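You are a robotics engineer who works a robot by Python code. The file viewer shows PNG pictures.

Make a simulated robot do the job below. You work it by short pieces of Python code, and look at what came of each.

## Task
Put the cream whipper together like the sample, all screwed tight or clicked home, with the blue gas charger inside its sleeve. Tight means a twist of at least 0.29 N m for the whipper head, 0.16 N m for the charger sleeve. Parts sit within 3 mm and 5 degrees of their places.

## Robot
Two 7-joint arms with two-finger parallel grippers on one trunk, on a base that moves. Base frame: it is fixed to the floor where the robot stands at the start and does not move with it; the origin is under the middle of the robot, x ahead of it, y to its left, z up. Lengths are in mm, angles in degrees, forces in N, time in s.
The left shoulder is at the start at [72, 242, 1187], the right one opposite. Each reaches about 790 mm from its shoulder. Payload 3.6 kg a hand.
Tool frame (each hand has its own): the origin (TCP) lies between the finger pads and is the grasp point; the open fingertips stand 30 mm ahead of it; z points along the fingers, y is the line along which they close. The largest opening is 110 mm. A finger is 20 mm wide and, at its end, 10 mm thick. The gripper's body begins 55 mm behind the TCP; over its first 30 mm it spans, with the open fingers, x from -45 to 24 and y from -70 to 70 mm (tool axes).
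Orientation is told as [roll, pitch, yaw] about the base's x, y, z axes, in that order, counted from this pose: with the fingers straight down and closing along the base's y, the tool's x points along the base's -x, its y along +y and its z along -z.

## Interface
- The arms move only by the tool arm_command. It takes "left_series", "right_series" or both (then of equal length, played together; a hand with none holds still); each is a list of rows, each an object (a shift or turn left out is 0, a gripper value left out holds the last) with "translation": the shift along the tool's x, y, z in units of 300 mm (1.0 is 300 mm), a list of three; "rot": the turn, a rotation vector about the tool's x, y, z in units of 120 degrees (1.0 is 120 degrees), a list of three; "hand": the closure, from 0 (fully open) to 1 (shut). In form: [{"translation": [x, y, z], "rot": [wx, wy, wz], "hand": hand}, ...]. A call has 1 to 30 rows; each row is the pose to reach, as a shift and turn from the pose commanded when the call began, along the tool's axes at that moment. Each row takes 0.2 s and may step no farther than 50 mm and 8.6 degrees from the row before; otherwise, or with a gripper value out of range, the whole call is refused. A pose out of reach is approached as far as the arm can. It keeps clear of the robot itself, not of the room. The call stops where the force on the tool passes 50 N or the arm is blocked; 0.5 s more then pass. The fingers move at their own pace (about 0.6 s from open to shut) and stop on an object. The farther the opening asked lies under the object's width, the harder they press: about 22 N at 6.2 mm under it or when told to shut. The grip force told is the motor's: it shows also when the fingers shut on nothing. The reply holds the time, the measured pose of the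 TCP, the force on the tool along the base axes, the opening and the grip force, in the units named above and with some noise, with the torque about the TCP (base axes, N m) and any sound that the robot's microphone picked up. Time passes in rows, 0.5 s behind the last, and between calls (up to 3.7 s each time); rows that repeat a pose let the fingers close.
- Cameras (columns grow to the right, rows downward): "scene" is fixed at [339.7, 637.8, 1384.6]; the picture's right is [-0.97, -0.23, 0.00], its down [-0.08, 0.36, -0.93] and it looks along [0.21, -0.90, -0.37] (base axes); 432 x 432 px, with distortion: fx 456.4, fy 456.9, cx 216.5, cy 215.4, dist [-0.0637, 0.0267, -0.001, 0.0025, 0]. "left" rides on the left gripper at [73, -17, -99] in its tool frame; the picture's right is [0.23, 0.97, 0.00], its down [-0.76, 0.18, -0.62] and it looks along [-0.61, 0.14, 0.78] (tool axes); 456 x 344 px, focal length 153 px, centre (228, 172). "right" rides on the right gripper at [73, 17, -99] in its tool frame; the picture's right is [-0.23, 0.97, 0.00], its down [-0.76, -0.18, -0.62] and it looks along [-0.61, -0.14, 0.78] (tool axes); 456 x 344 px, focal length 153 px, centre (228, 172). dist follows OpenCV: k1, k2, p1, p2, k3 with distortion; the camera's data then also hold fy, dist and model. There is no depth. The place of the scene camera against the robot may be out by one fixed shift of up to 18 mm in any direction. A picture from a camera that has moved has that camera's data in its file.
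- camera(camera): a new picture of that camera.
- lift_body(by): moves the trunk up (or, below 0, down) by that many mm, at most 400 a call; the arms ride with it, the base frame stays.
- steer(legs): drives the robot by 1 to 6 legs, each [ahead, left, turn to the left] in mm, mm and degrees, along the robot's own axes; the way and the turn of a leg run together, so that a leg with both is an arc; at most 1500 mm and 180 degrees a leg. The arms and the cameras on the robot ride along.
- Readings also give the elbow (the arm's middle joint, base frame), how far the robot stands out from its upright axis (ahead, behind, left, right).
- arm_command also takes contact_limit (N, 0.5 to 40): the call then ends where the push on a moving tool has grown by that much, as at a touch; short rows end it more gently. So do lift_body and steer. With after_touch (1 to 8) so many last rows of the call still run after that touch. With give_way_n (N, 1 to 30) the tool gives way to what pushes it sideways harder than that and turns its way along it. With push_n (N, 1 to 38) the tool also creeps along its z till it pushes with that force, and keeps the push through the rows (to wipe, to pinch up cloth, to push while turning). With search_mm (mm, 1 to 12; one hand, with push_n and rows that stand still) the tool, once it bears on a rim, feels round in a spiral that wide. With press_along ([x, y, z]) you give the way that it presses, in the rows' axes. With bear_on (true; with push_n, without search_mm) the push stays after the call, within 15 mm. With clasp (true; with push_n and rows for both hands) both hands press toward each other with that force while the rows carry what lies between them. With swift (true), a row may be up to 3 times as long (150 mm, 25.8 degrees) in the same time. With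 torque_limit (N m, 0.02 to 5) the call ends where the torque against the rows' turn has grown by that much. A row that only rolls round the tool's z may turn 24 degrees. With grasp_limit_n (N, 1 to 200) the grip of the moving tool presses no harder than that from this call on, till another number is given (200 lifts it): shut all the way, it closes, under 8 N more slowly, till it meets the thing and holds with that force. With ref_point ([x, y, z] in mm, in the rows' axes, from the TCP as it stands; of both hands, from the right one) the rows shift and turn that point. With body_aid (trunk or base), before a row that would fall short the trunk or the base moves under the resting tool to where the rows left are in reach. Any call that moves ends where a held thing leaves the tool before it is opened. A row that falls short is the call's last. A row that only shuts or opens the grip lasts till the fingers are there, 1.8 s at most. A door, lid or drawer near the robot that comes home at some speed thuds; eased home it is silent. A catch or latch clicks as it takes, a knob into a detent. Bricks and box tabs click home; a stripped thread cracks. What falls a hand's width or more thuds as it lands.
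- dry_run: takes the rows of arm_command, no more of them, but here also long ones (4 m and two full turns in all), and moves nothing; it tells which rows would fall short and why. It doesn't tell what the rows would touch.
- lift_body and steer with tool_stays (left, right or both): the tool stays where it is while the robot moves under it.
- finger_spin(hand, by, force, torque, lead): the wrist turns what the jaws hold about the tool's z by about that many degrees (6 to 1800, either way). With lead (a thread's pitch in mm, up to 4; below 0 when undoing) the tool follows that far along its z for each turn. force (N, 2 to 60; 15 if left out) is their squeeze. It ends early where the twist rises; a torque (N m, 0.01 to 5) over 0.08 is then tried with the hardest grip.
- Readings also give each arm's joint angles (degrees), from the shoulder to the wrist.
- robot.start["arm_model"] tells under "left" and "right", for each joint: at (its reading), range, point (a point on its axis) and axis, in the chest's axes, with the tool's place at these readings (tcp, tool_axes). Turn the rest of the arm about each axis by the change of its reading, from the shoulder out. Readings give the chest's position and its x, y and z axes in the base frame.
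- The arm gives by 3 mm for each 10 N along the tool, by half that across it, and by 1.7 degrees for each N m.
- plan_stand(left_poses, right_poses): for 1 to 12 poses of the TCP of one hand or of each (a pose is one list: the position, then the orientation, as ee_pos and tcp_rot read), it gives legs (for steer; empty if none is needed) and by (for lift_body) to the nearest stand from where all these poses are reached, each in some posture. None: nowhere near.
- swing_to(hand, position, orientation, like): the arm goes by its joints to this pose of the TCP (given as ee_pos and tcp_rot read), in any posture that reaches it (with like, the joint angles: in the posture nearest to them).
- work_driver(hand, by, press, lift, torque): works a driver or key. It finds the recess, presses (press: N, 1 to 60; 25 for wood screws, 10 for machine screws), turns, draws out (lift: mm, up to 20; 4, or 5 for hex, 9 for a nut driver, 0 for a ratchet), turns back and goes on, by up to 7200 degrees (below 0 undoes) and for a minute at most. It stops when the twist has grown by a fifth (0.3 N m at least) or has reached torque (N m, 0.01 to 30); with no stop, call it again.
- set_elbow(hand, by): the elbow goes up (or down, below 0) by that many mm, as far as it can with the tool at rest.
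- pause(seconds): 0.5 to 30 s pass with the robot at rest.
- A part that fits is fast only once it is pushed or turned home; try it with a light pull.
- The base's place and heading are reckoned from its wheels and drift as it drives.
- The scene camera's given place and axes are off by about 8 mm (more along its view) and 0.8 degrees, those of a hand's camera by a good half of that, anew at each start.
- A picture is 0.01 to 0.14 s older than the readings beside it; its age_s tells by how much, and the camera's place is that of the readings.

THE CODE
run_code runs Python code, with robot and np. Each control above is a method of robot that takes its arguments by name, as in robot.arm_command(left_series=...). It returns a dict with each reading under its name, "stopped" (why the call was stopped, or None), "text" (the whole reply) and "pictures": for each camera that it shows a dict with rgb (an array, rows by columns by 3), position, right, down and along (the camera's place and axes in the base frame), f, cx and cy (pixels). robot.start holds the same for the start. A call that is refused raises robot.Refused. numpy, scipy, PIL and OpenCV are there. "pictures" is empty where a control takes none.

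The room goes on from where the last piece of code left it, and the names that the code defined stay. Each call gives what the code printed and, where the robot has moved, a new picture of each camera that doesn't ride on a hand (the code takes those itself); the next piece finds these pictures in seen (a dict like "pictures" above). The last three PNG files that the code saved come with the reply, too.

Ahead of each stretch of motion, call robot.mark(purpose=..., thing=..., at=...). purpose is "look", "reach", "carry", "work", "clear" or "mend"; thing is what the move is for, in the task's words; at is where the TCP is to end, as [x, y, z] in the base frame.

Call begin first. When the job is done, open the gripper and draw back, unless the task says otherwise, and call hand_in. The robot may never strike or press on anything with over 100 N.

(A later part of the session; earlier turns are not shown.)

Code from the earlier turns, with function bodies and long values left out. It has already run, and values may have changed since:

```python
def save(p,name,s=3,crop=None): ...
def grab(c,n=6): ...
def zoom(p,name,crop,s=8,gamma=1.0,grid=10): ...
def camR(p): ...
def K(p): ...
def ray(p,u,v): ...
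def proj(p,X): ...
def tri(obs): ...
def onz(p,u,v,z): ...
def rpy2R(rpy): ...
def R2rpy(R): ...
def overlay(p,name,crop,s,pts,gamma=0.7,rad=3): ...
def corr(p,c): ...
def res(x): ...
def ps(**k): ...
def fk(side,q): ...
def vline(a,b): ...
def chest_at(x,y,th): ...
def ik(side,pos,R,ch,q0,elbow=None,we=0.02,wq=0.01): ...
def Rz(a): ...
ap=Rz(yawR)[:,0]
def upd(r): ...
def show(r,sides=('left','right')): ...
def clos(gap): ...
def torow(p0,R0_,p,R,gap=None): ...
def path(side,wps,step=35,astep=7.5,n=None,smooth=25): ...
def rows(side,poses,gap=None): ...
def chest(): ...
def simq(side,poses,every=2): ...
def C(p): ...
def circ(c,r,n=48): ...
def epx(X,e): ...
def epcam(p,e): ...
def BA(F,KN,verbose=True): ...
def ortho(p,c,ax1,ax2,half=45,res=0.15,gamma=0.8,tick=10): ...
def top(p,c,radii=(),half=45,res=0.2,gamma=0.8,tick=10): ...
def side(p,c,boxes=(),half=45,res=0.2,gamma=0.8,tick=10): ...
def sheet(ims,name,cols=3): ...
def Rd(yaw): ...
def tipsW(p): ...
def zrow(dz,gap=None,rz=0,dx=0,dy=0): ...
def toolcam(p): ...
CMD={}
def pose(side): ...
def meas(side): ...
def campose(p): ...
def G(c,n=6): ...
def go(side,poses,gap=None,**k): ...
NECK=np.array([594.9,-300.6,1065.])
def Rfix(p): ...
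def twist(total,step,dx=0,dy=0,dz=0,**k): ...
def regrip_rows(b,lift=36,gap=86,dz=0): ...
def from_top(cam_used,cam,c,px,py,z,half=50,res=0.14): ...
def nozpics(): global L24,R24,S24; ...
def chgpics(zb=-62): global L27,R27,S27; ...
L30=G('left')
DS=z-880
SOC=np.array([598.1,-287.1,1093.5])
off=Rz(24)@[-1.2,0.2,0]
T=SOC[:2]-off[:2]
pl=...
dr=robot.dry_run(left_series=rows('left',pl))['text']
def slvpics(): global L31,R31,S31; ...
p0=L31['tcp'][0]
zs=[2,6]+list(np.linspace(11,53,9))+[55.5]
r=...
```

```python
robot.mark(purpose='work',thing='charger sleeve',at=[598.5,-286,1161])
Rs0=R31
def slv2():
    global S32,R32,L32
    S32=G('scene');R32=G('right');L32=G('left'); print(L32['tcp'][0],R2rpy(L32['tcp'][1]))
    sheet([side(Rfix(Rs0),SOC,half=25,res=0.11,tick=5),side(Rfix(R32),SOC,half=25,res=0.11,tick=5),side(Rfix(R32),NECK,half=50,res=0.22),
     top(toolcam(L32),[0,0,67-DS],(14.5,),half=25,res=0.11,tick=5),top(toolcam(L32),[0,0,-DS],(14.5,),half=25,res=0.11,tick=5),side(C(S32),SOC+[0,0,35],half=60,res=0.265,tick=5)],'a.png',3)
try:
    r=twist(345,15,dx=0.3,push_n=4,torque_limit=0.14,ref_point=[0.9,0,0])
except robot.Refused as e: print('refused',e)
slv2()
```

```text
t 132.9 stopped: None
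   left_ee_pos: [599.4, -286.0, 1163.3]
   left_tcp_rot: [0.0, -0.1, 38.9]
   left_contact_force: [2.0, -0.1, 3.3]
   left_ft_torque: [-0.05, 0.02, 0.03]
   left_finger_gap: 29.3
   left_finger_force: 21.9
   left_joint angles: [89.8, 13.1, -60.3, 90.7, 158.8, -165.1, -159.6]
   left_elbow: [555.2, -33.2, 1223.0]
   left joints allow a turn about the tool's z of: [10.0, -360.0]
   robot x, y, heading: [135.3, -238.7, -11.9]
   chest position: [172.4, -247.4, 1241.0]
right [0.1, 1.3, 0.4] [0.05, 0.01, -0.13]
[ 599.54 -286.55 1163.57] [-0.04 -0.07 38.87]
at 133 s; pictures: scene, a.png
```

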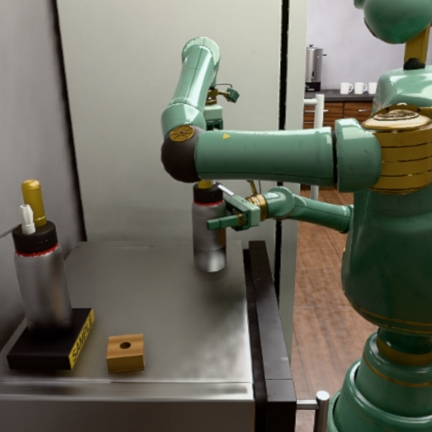

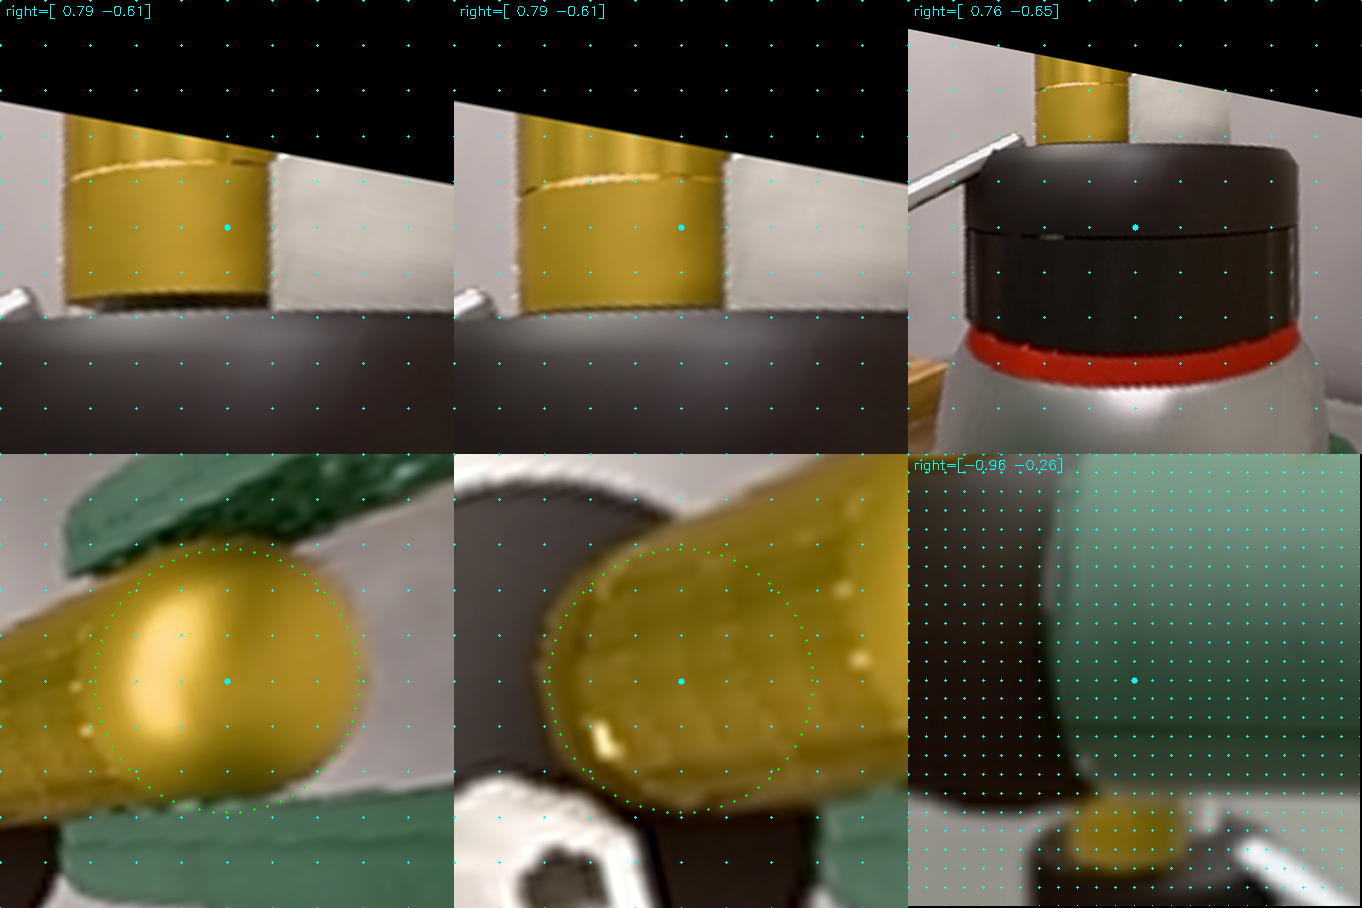

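```python
def back_rows(b,dx=0,dy=0,dz=0):
    n=int(np.ceil((b-16)/23.5))
    return [zrow(0,41),zrow(dz,rz=-8,dx=dx,dy=dy)]+[zrow(dz,rz=-8-(b-16)*(i+1)/n,dx=dx,dy=dy) for i in range(n)]+[zrow(dz,rz=-b,dx=dx,dy=dy),zrow(dz,35,rz=-b,dx=dx,dy=dy),zrow(dz,0,rz=-b,dx=dx,dy=dy)]
r=upd(robot.arm_command(left_series=back_rows(348,dx=0.6))); show(r,('left',)); print('right',r['right_contact_force'],r['right_ft_torque'])
if not r['stopped'] and 27<r['left_finger_gap']<31:
    f=np.array(r['left_contact_force'])-np.array(r['right_contact_force'])
    r=twist(350,15,dx=f[0]*0.08,dy=f[1]*0.08,push_n=4,torque_limit=0.14)
slv2()
```

```text
t 138.1 stopped: None
   left_ee_pos: [598.2, -285.7, 1162.1]
   left_tcp_rot: [0.1, 0.2, 26.8]
   left_contact_force: [-0.4, -0.3, 1.7]
   left_mean force: [-0.18, -0.36, 0.37]
   left_ft_torque: [0.02, 0.02, 0.0]
   left_finger_gap: 28.7
   left_finger_force: 22.3
   left_joint angles: [131.7, 13.9, -117.3, 90.4, 152.6, -90.0, 128.3]
   left_elbow: [502.6, -15.7, 1408.5]
   left joints allow a turn about the tool's z of: [360.0, -50.0]
   robot x, y, heading: [135.3, -238.7, -11.9]
   chest position: [172.3, -247.4, 1240.9]
right [-0.2, 0.0, 1.7] [0.14, -0.02, 0.08]
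t 143.4 stopped: None
   left_ee_pos: [598.2, -285.3, 1161.7]
   left_tcp_rot: [0.2, 0.0, 36.5]
   left_contact_force: [-1.9, 0.1, 4.8]
   left_ft_torque: [0.01, 0.0, 0.06]
   left_finger_gap: 28.7
   left_finger_force: 22.0
   left_joint angles: [89.4, 13.0, -60.2, 90.7, 158.4, -165.0, -162.1]
   left_elbow: [550.7, -34.7, 1218.3]
   left joints allow a turn about the tool's z of: [10.0, -360.0]
   robot x, y, heading: [135.3, -238.7, -11.9]
   chest position: [172.0, -247.4, 1241.0]
right [0.7, 0.8, -0.1] [0.12, 0.03, -0.03]
[ 598.1  -285.91 1161.41] [ 0.12  0.04 36.5 ]
at 143 s; pictures: scene, a.png
```

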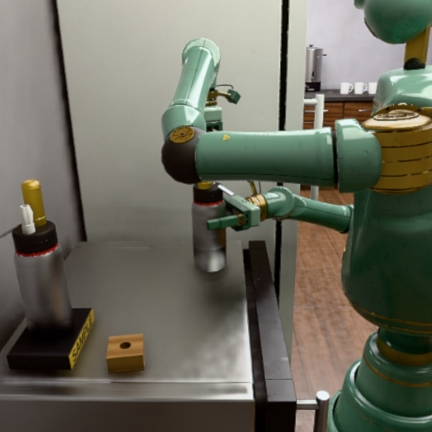

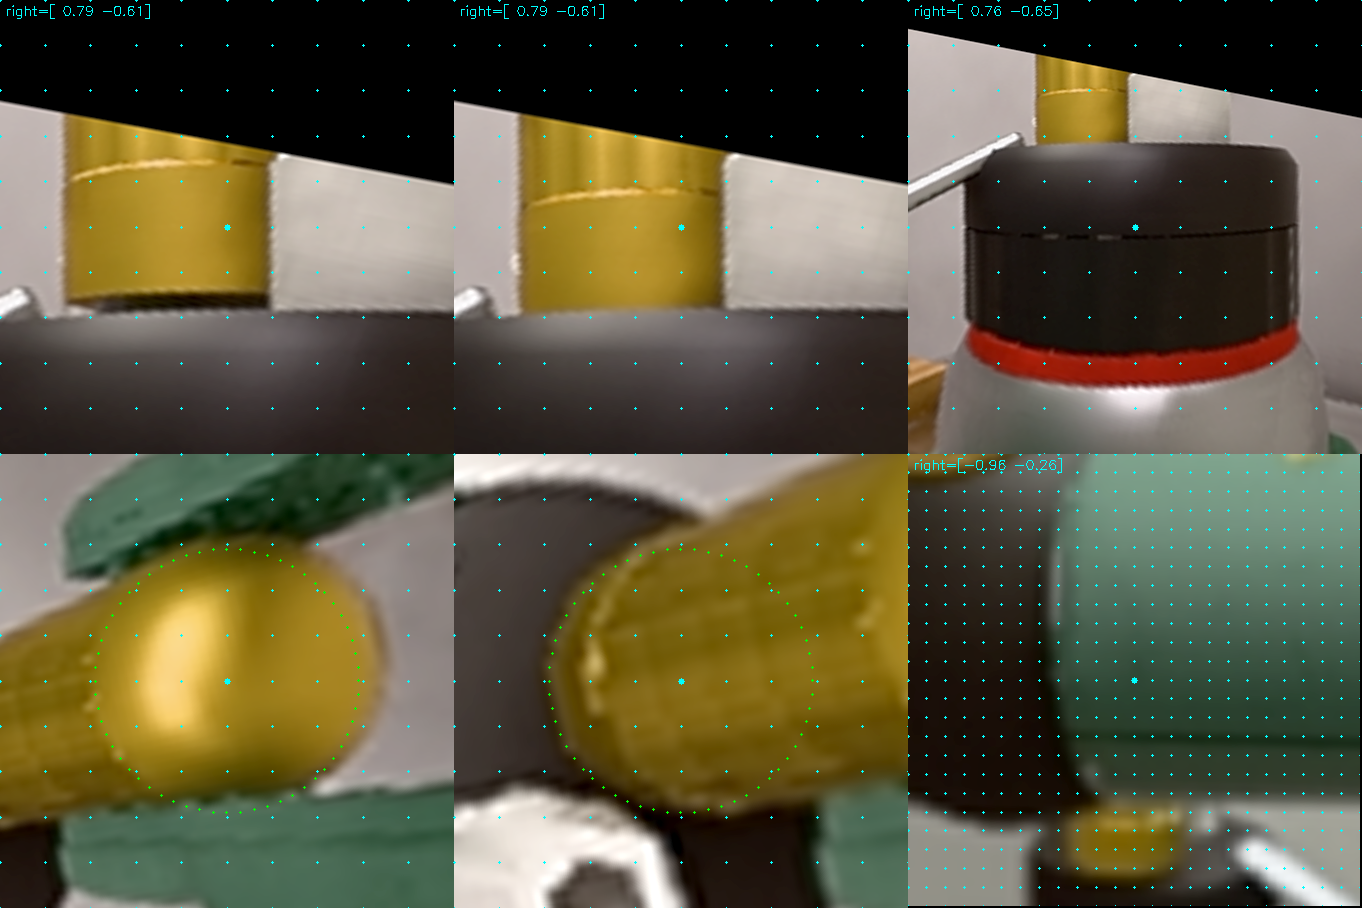

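```python
r=upd(robot.arm_command(left_series=back_rows(358,dz=-1.5))); show(r,('left',)); print('right',r['right_contact_force'],r['right_ft_torque'])
if not r['stopped'] and 27<r['left_finger_gap']<31:
    f=np.array(r['left_contact_force'])-np.array(r['right_contact_force'])
    r=twist(330,11,dx=f[0]*0.08,dy=f[1]*0.08,push_n=4,torque_limit=0.13)
slv2()
```

```text
t 149.4 stopped: None
   left_ee_pos: [598.8, -286.4, 1161.9]
   left_tcp_rot: [0.1, 0.0, 34.9]
   left_contact_force: [-0.5, 0.4, 1.0]
   left_mean force: [-0.37, -0.4, 0.15]
   left_ft_torque: [0.0, 0.01, -0.01]
   left_finger_gap: 28.3
   left_finger_force: 22.0
   left_joint angles: [132.2, 13.5, -118.1, 90.5, 152.9, -89.4, 136.0]
   left_elbow: [499.0, -20.0, 1410.6]
   left joints allow a turn about the tool's z of: [360.0, -50.0]
   robot x, y, heading: [135.3, -238.7, -11.9]
   chest position: [172.3, -247.4, 1240.9]
right [0.0, 0.8, 1.0] [0.02, 0.06, -0.07]
t 155.9 stopped: None
   left_ee_pos: [598.8, -285.7, 1160.7]
   left_tcp_rot: [0.0, -0.2, 64.6]
   left_contact_force: [-2.6, -0.3, 3.8]
   left_ft_torque: [0.04, -0.06, 0.01]
   left_finger_gap: 28.3
   left_finger_force: 21.6
   left_joint angles: [89.4, 13.0, -60.3, 90.8, 158.3, -165.0, -134.0]
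   left_elbow: [551.7, -33.5, 1216.3]
   left joints allow a turn about the tool's z of: [30.0, -360.0]
   robot x, y, heading: [135.3, -238.7, -11.9]
   chest position: [172.0, -247.5, 1240.9]
right [1.3, 1.0, 0.9] [0.12, 0.07, 0.02]
[ 599.05 -286.04 1160.64] [-0.01 -0.17 64.59]
at 156 s; pictures: scene, a.png
```

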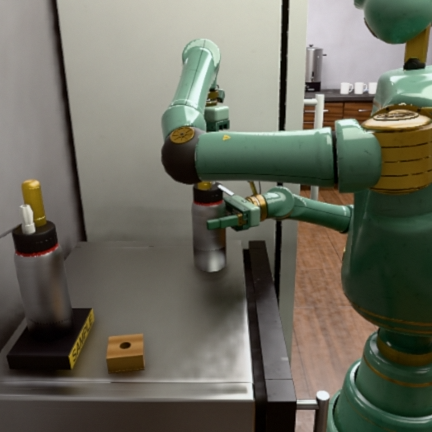

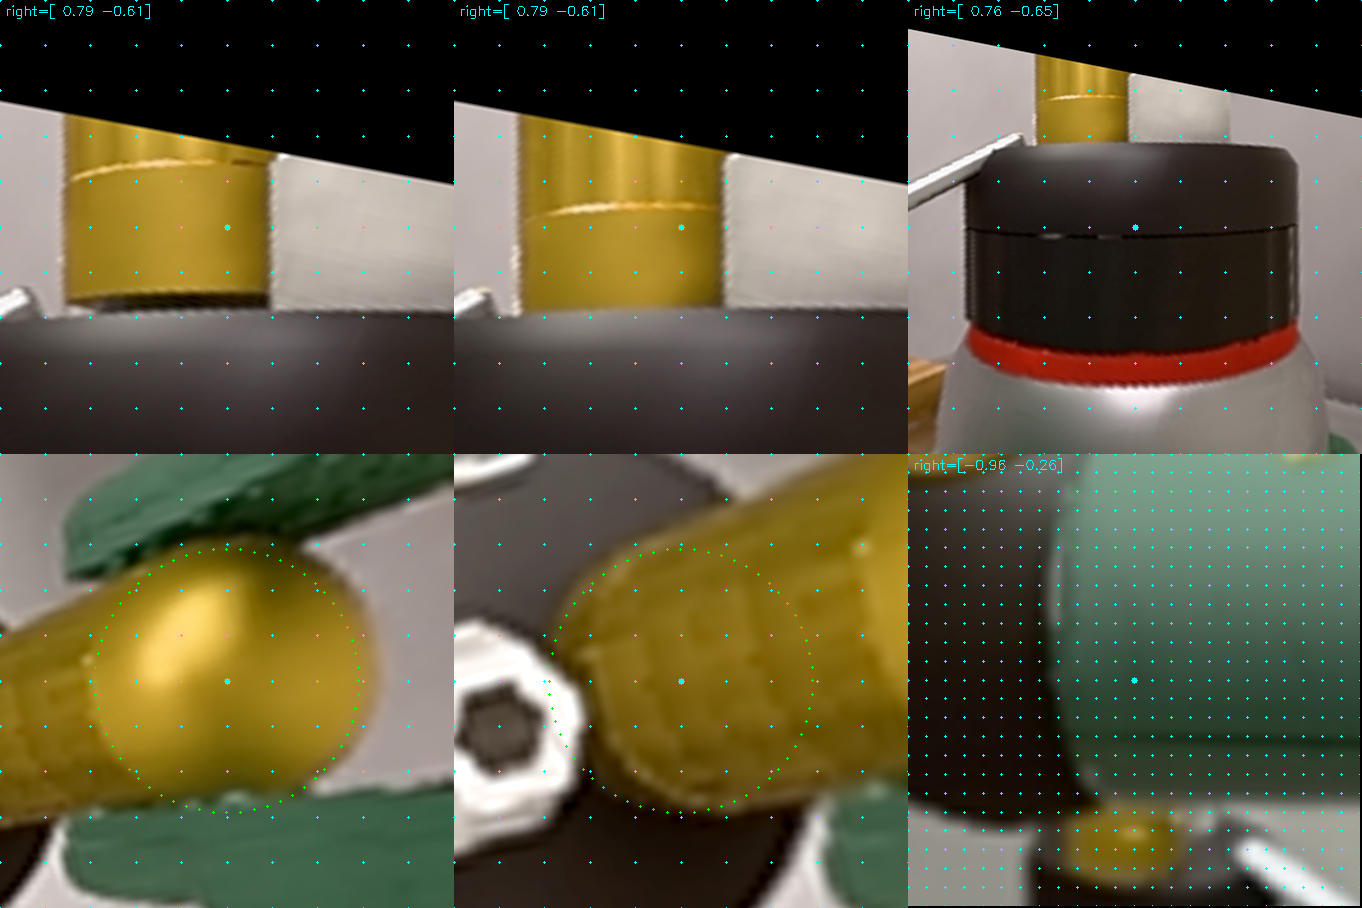

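```python
r=upd(robot.arm_command(left_series=back_rows(180,dz=-1.2))); show(r,('left',)); print('right',r['right_contact_force'],r['right_ft_torque'])
if not r['stopped'] and 27<r['left_finger_gap']<31:
    ang=np.cumsum([7]*5+[4]*2+[2.5]*23)
    r=upd(robot.arm_command(left_series=[zrow(0,rz=float(a)) for a in ang],push_n=3,torque_limit=0.18)); show(r,('left',)); print('right',r['right_contact_force'],r['right_ft_torque'])
slv2()
```

```text
t 160.3 stopped: None
   left_ee_pos: [598.9, -286.2, 1160.7]
   left_tcp_rot: [-0.1, 0.0, -115.3]
   left_contact_force: [-1.3, 0.7, 1.7]
   left_mean force: [-1.47, 0.83, 1.15]
   left_ft_torque: [-0.01, 0.0, -0.03]
   left_finger_gap: 28.3
   left_finger_force: 22.1
   left_joint angles: [123.5, 17.2, -105.5, 90.7, 147.5, -100.7, -3.9]
   left_elbow: [526.8, -9.4, 1372.3]
   left joints allow a turn about the tool's z of: [210.0, -200.0]
   robot x, y, heading: [135.3, -238.7, -11.9]
   chest position: [172.8, -246.4, 1238.1]
right [1.0, -0.9, 1.5] [0.08, 0.02, 0.02]
t 162.4 stopped: stopped in row 8 (left hand): the torque grew by the amount asked; the commanded pose is now the measured one
   left_ee_pos: [598.9, -286.9, 1160.3]
   left_tcp_rot: [-0.1, 0.1, -156.7]
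   left_contact_force: [-1.9, 0.0, -0.3]
   left_ft_torque: [0.02, 0.01, -0.2]
   left_finger_gap: 28.3
   left_finger_force: 21.8
   left_joint angles: [115.8, 18.4, -95.1, 90.6, 144.9, -111.2, -37.2]
   left_elbow: [537.3, -3.3, 1335.7]
   left joints allow a turn about the tool's z of: [170.0, -240.0]
   robot x, y, heading: [135.3, -238.7, -11.9]
   chest position: [172.9, -246.6, 1238.0]
   stopped in row 8 (left hand): the torque grew by the amount asked; the commanded pose is now the measured one
right [1.7, 0.4, 0.6] [0.05, 0.02, 0.09]
[ 598.16 -286.18 1160.39] [  -0.14    0.04 -156.71]
at 162 s; pictures: scene, a.png
```

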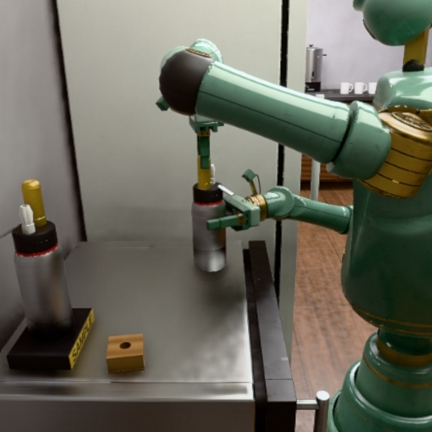

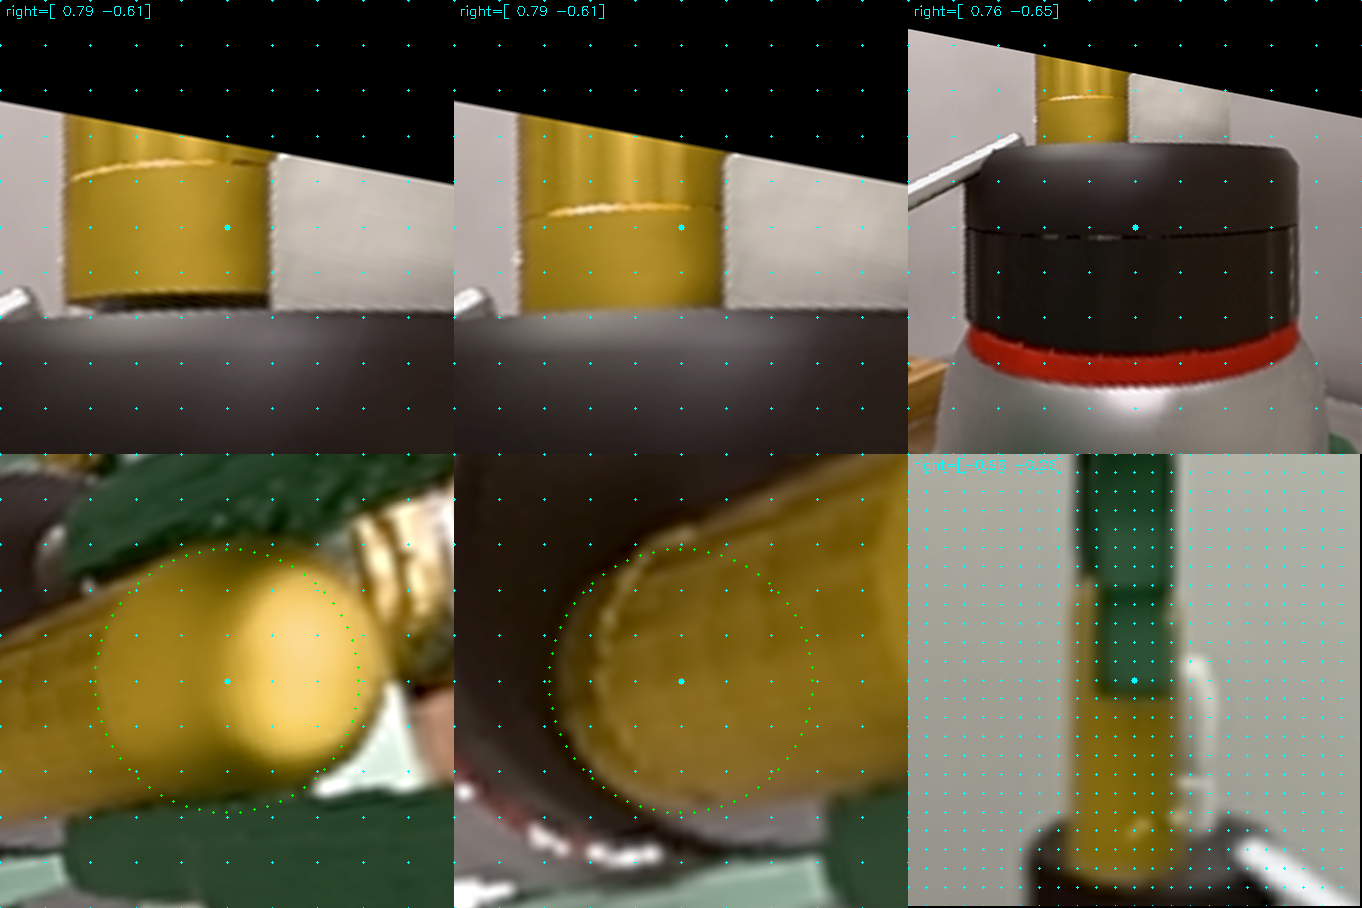

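```python
Rs0=R32
r=upd(robot.arm_command(left_series=[zrow(0,rz=2),zrow(0,rz=3.5)])); show(r,('left',)); print('right',r['right_contact_force'],r['right_ft_torque'])
slv2()
```

```text
t 163.1 stopped: None
   left_ee_pos: [599.3, -286.7, 1160.3]
   left_tcp_rot: [-0.1, -0.1, -159.2]
   left_contact_force: [-2.1, -0.1, -0.2]
   left_ft_torque: [-0.01, 0.03, 0.24]
   left_finger_gap: 28.3
   left_finger_force: 21.7
   left_joint angles: [115.3, 18.5, -94.5, 90.5, 144.8, -111.9, -39.4]
   left_elbow: [540.0, -4.0, 1335.3]
   left joints allow a turn about the tool's z of: [170.0, -240.0]
   robot x, y, heading: [135.3, -238.7, -11.9]
   chest position: [173.0, -246.4, 1238.0]
right [1.8, 1.4, 1.7] [0.01, 0.11, -0.22]
[ 599.43 -285.88 1160.78] [  -0.12   -0.01 -159.27]
at 163 s; pictures: scene, a.png
```

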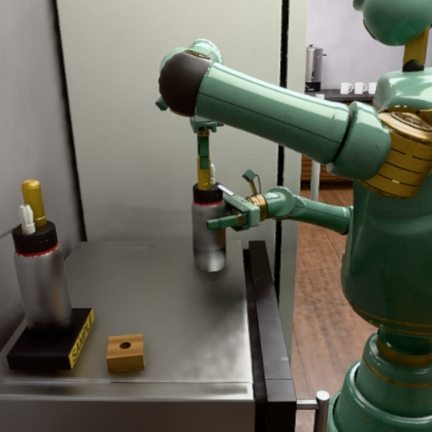

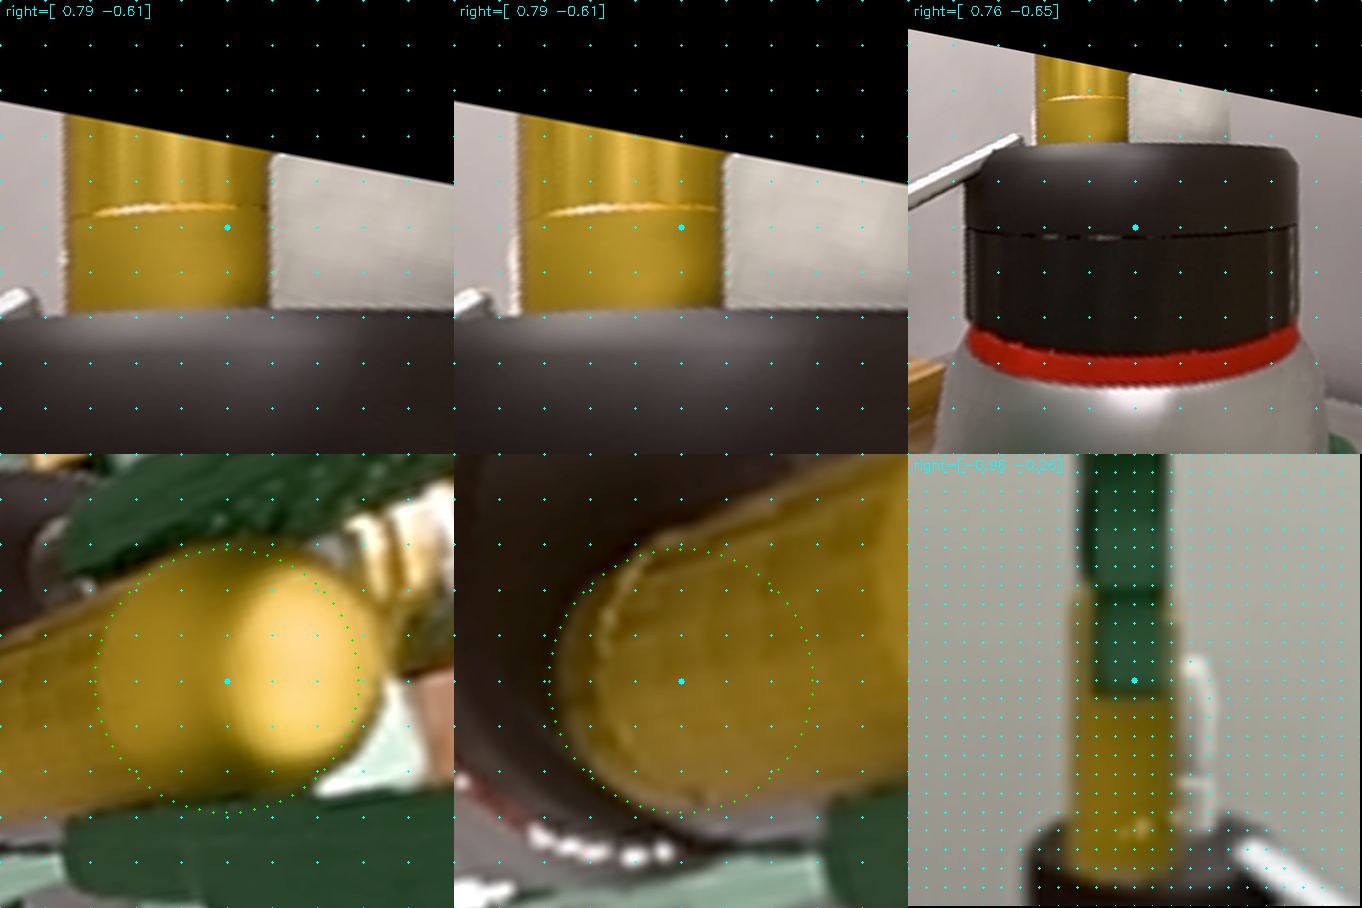

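```python
robot.mark(purpose='clear',thing='charger sleeve',at=[575,-215,1255])
r=upd(robot.arm_command(left_series=[zrow(0,70)])); show(r,('left',))
if r['left_finger_gap']>55:
    CMD.clear(); p0,R0_=meas('left'); p1,R1_=meas('right')
    pl=path('left',[(p0+[0,0,75],None),([575,-215,1255],None)],step=30,smooth=20)
    r=upd(robot.arm_command(left_series=rows('left',pl,[70,70]+[110]*(len(pl)-2)),right_series=[zrow(0)]*2+[zrow(0,110)]*(len(pl)-2))); show(r)
    if r['right_finger_gap']>100 and not r['stopped']:
        p1,R1_=meas('right'); tg=p1-80*ap+6*np.array([-0.643,0.766,0])
        robot.mark(purpose='clear',thing='whipper bottle',at=tg.tolist())
        r=go('right',path('right',[(tg,None)],step=25))
S33=G('scene',10);R33=G('right');L33=G('left')
zoom(R33,'a.png',(60,0,400,260),4,0.8,50)
sheet([side(C(S33),[596,-303,1095],half=75,res=0.22,gamma=0.7),side(C(S33),[806,63,1125],half=75,res=0.22,gamma=0.7)],'b.png',2)
zoom(L33,'c.png',(0,0,456,344),3,0.8,50)
```

```text
t 163.9 stopped: None
   left_ee_pos: [599.4, -286.9, 1160.5]
   left_tcp_rot: [-0.1, -0.2, -159.7]
   left_contact_force: [0.6, -0.2, 0.2]
   left_mean force: [-0.84, 0.26, -0.71]
   left_ft_torque: [0.02, 0.01, -0.01]
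   left_finger_gap: 70.2
   left_finger_force: 0.0
   left_joint angles: [115.2, 18.4, -94.4, 90.5, 144.8, -112.0, -39.6]
   left_elbow: [537.1, -4.5, 1334.2]
   left joints allow a turn about the tool's z of: [170.0, -240.0]
   robot x, y, heading: [135.3, -238.7, -11.9]
   chest position: [173.0, -246.4, 1238.0]
t 165.7 stopped: None
   left_ee_pos: [575.3, -214.2, 1254.2]
   left_tcp_rot: [0.2, 0.0, -159.7]
   left_contact_force: [-0.4, 0.4, 0.1]
   left_ft_torque: [-0.04, 0.01, 0.02]
   left_finger_gap: 110.1
   left_finger_force: 0.0
   left_joint angles: [128.6, 29.6, -93.9, 97.4, 161.5, -121.6, -37.1]
   left_elbow: [504.4, 61.6, 1388.4]
   right_ee_pos: [591.4, -307.9, 1001.8]
   right_tcp_rot: [-98.8, 89.6, 120.5]
   right_contact_force: [-0.9, -0.2, 0.0]
   right_ft_torque: [-0.01, -0.03, 0.0]
   right_finger_gap: 109.8
   right_finger_force: 0.1
   right_joint angles: [12.6, 12.0, -34.1, 111.6, -138.6, 26.9, -37.9]
   right_elbow: [189.5, -550.5, 931.9]
   left joints allow a turn about the tool's z of: [150.0, -220.0]
   right joints allow a turn about the tool's z of: [60.0, -170.0]
   robot x, y, heading: [135.3, -238.7, -11.9]
   chest position: [173.1, -246.4, 1238.0]
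t 167.1 stopped: None
   right_ee_pos: [526.0, -353.2, 1003.6]
   right_tcp_rot: [-93.6, 89.7, 125.7]
   right_contact_force: [0.2, 0.7, -0.2]
   right_ft_torque: [0.0, -0.03, -0.03]
   right_finger_gap: 109.8
   right_finger_force: 0.0
   right_joint angles: [2.1, 23.7, -30.5, 124.3, -132.8, 23.9, -38.1]
   right_elbow: [120.9, -595.5, 945.5]
   right joints allow a turn about the tool's z of: [100.0, -170.0]
   robot x, y, heading: [135.3, -238.7, -11.9]
   chest position: [173.0, -246.5, 1238.0]
at 167 s; pictures: scene, a.png, b.png, c.png
```

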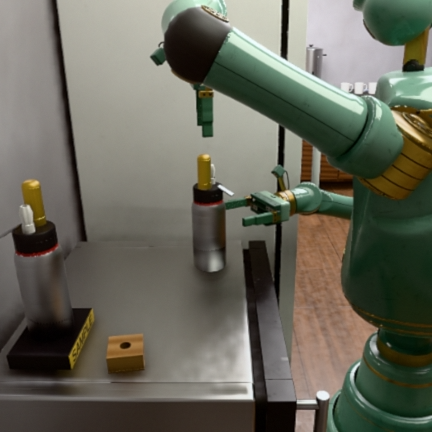

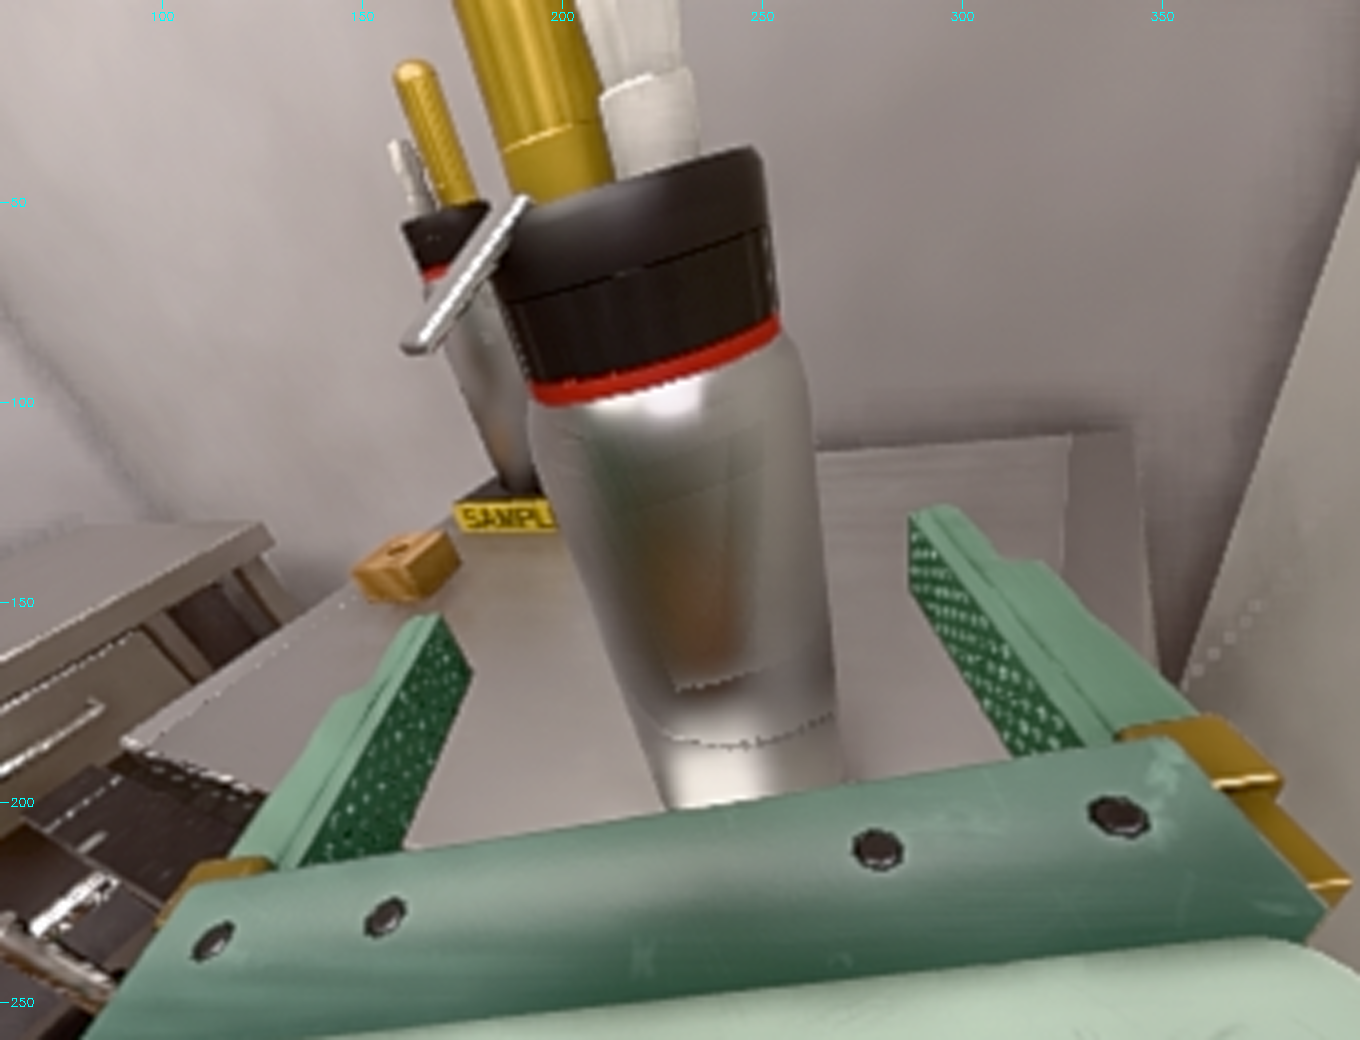

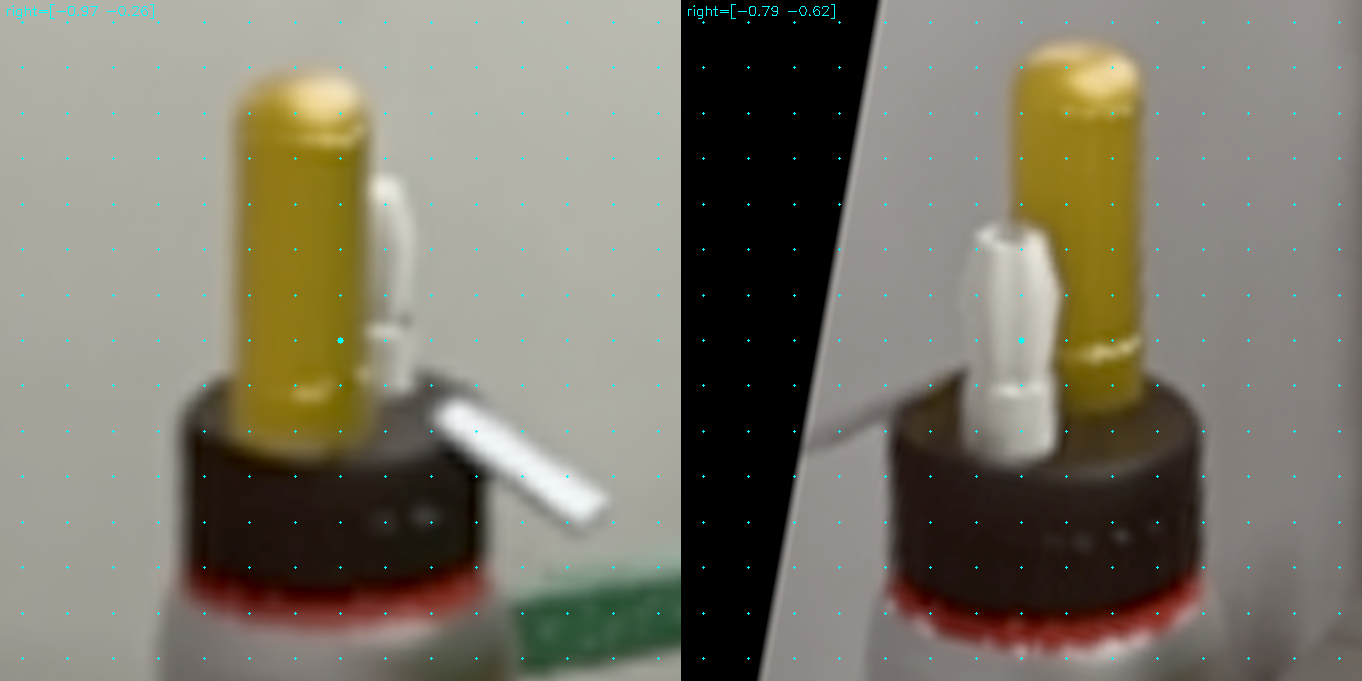

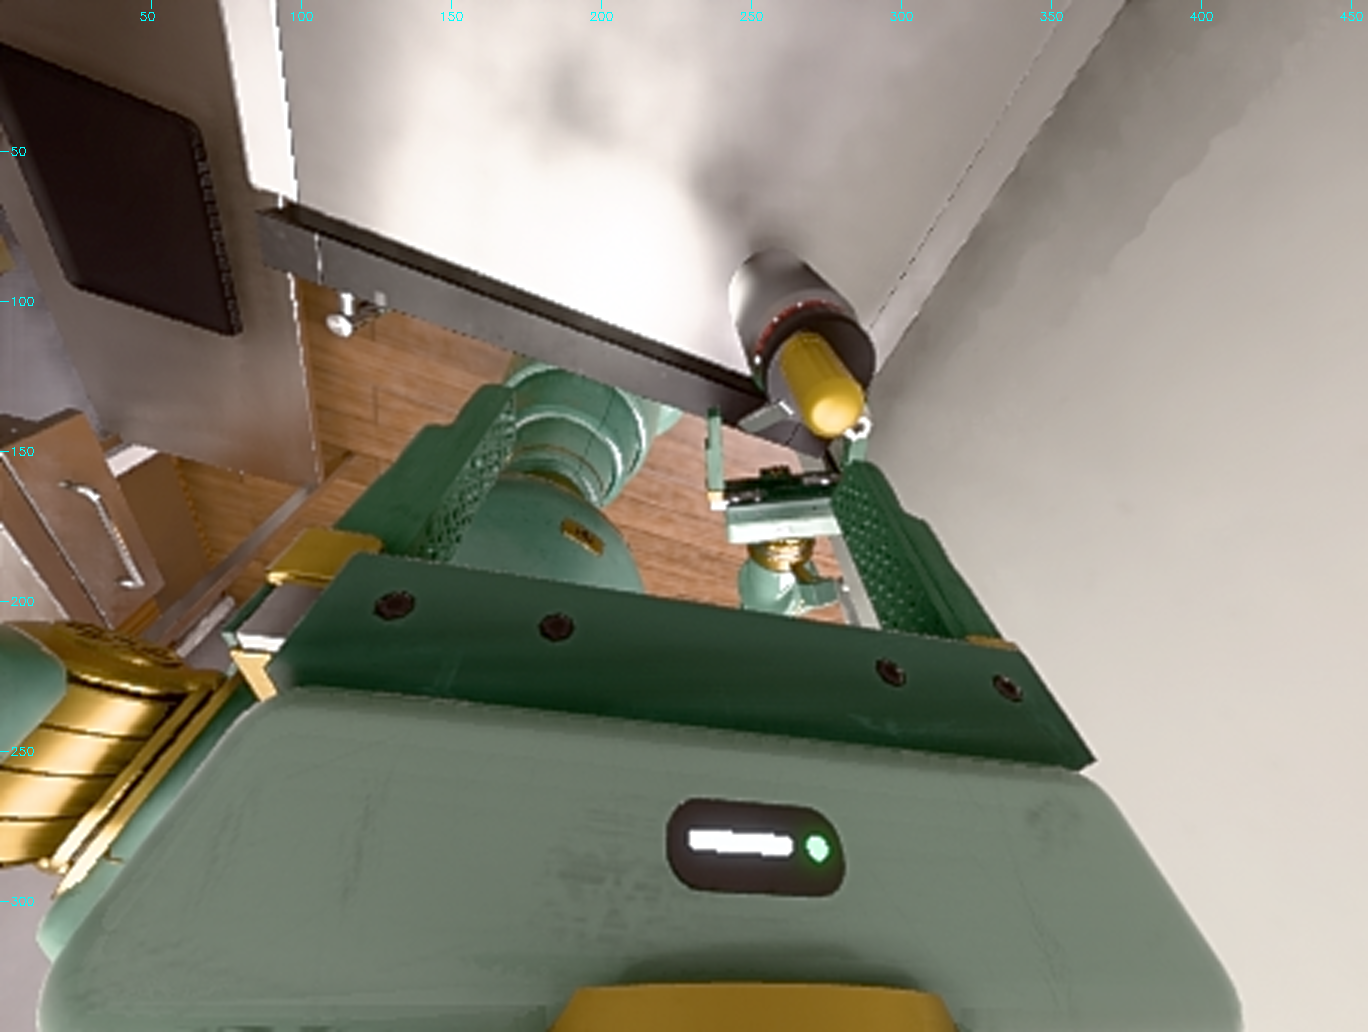

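Request:
hand_in()

```text
Handed in.
```

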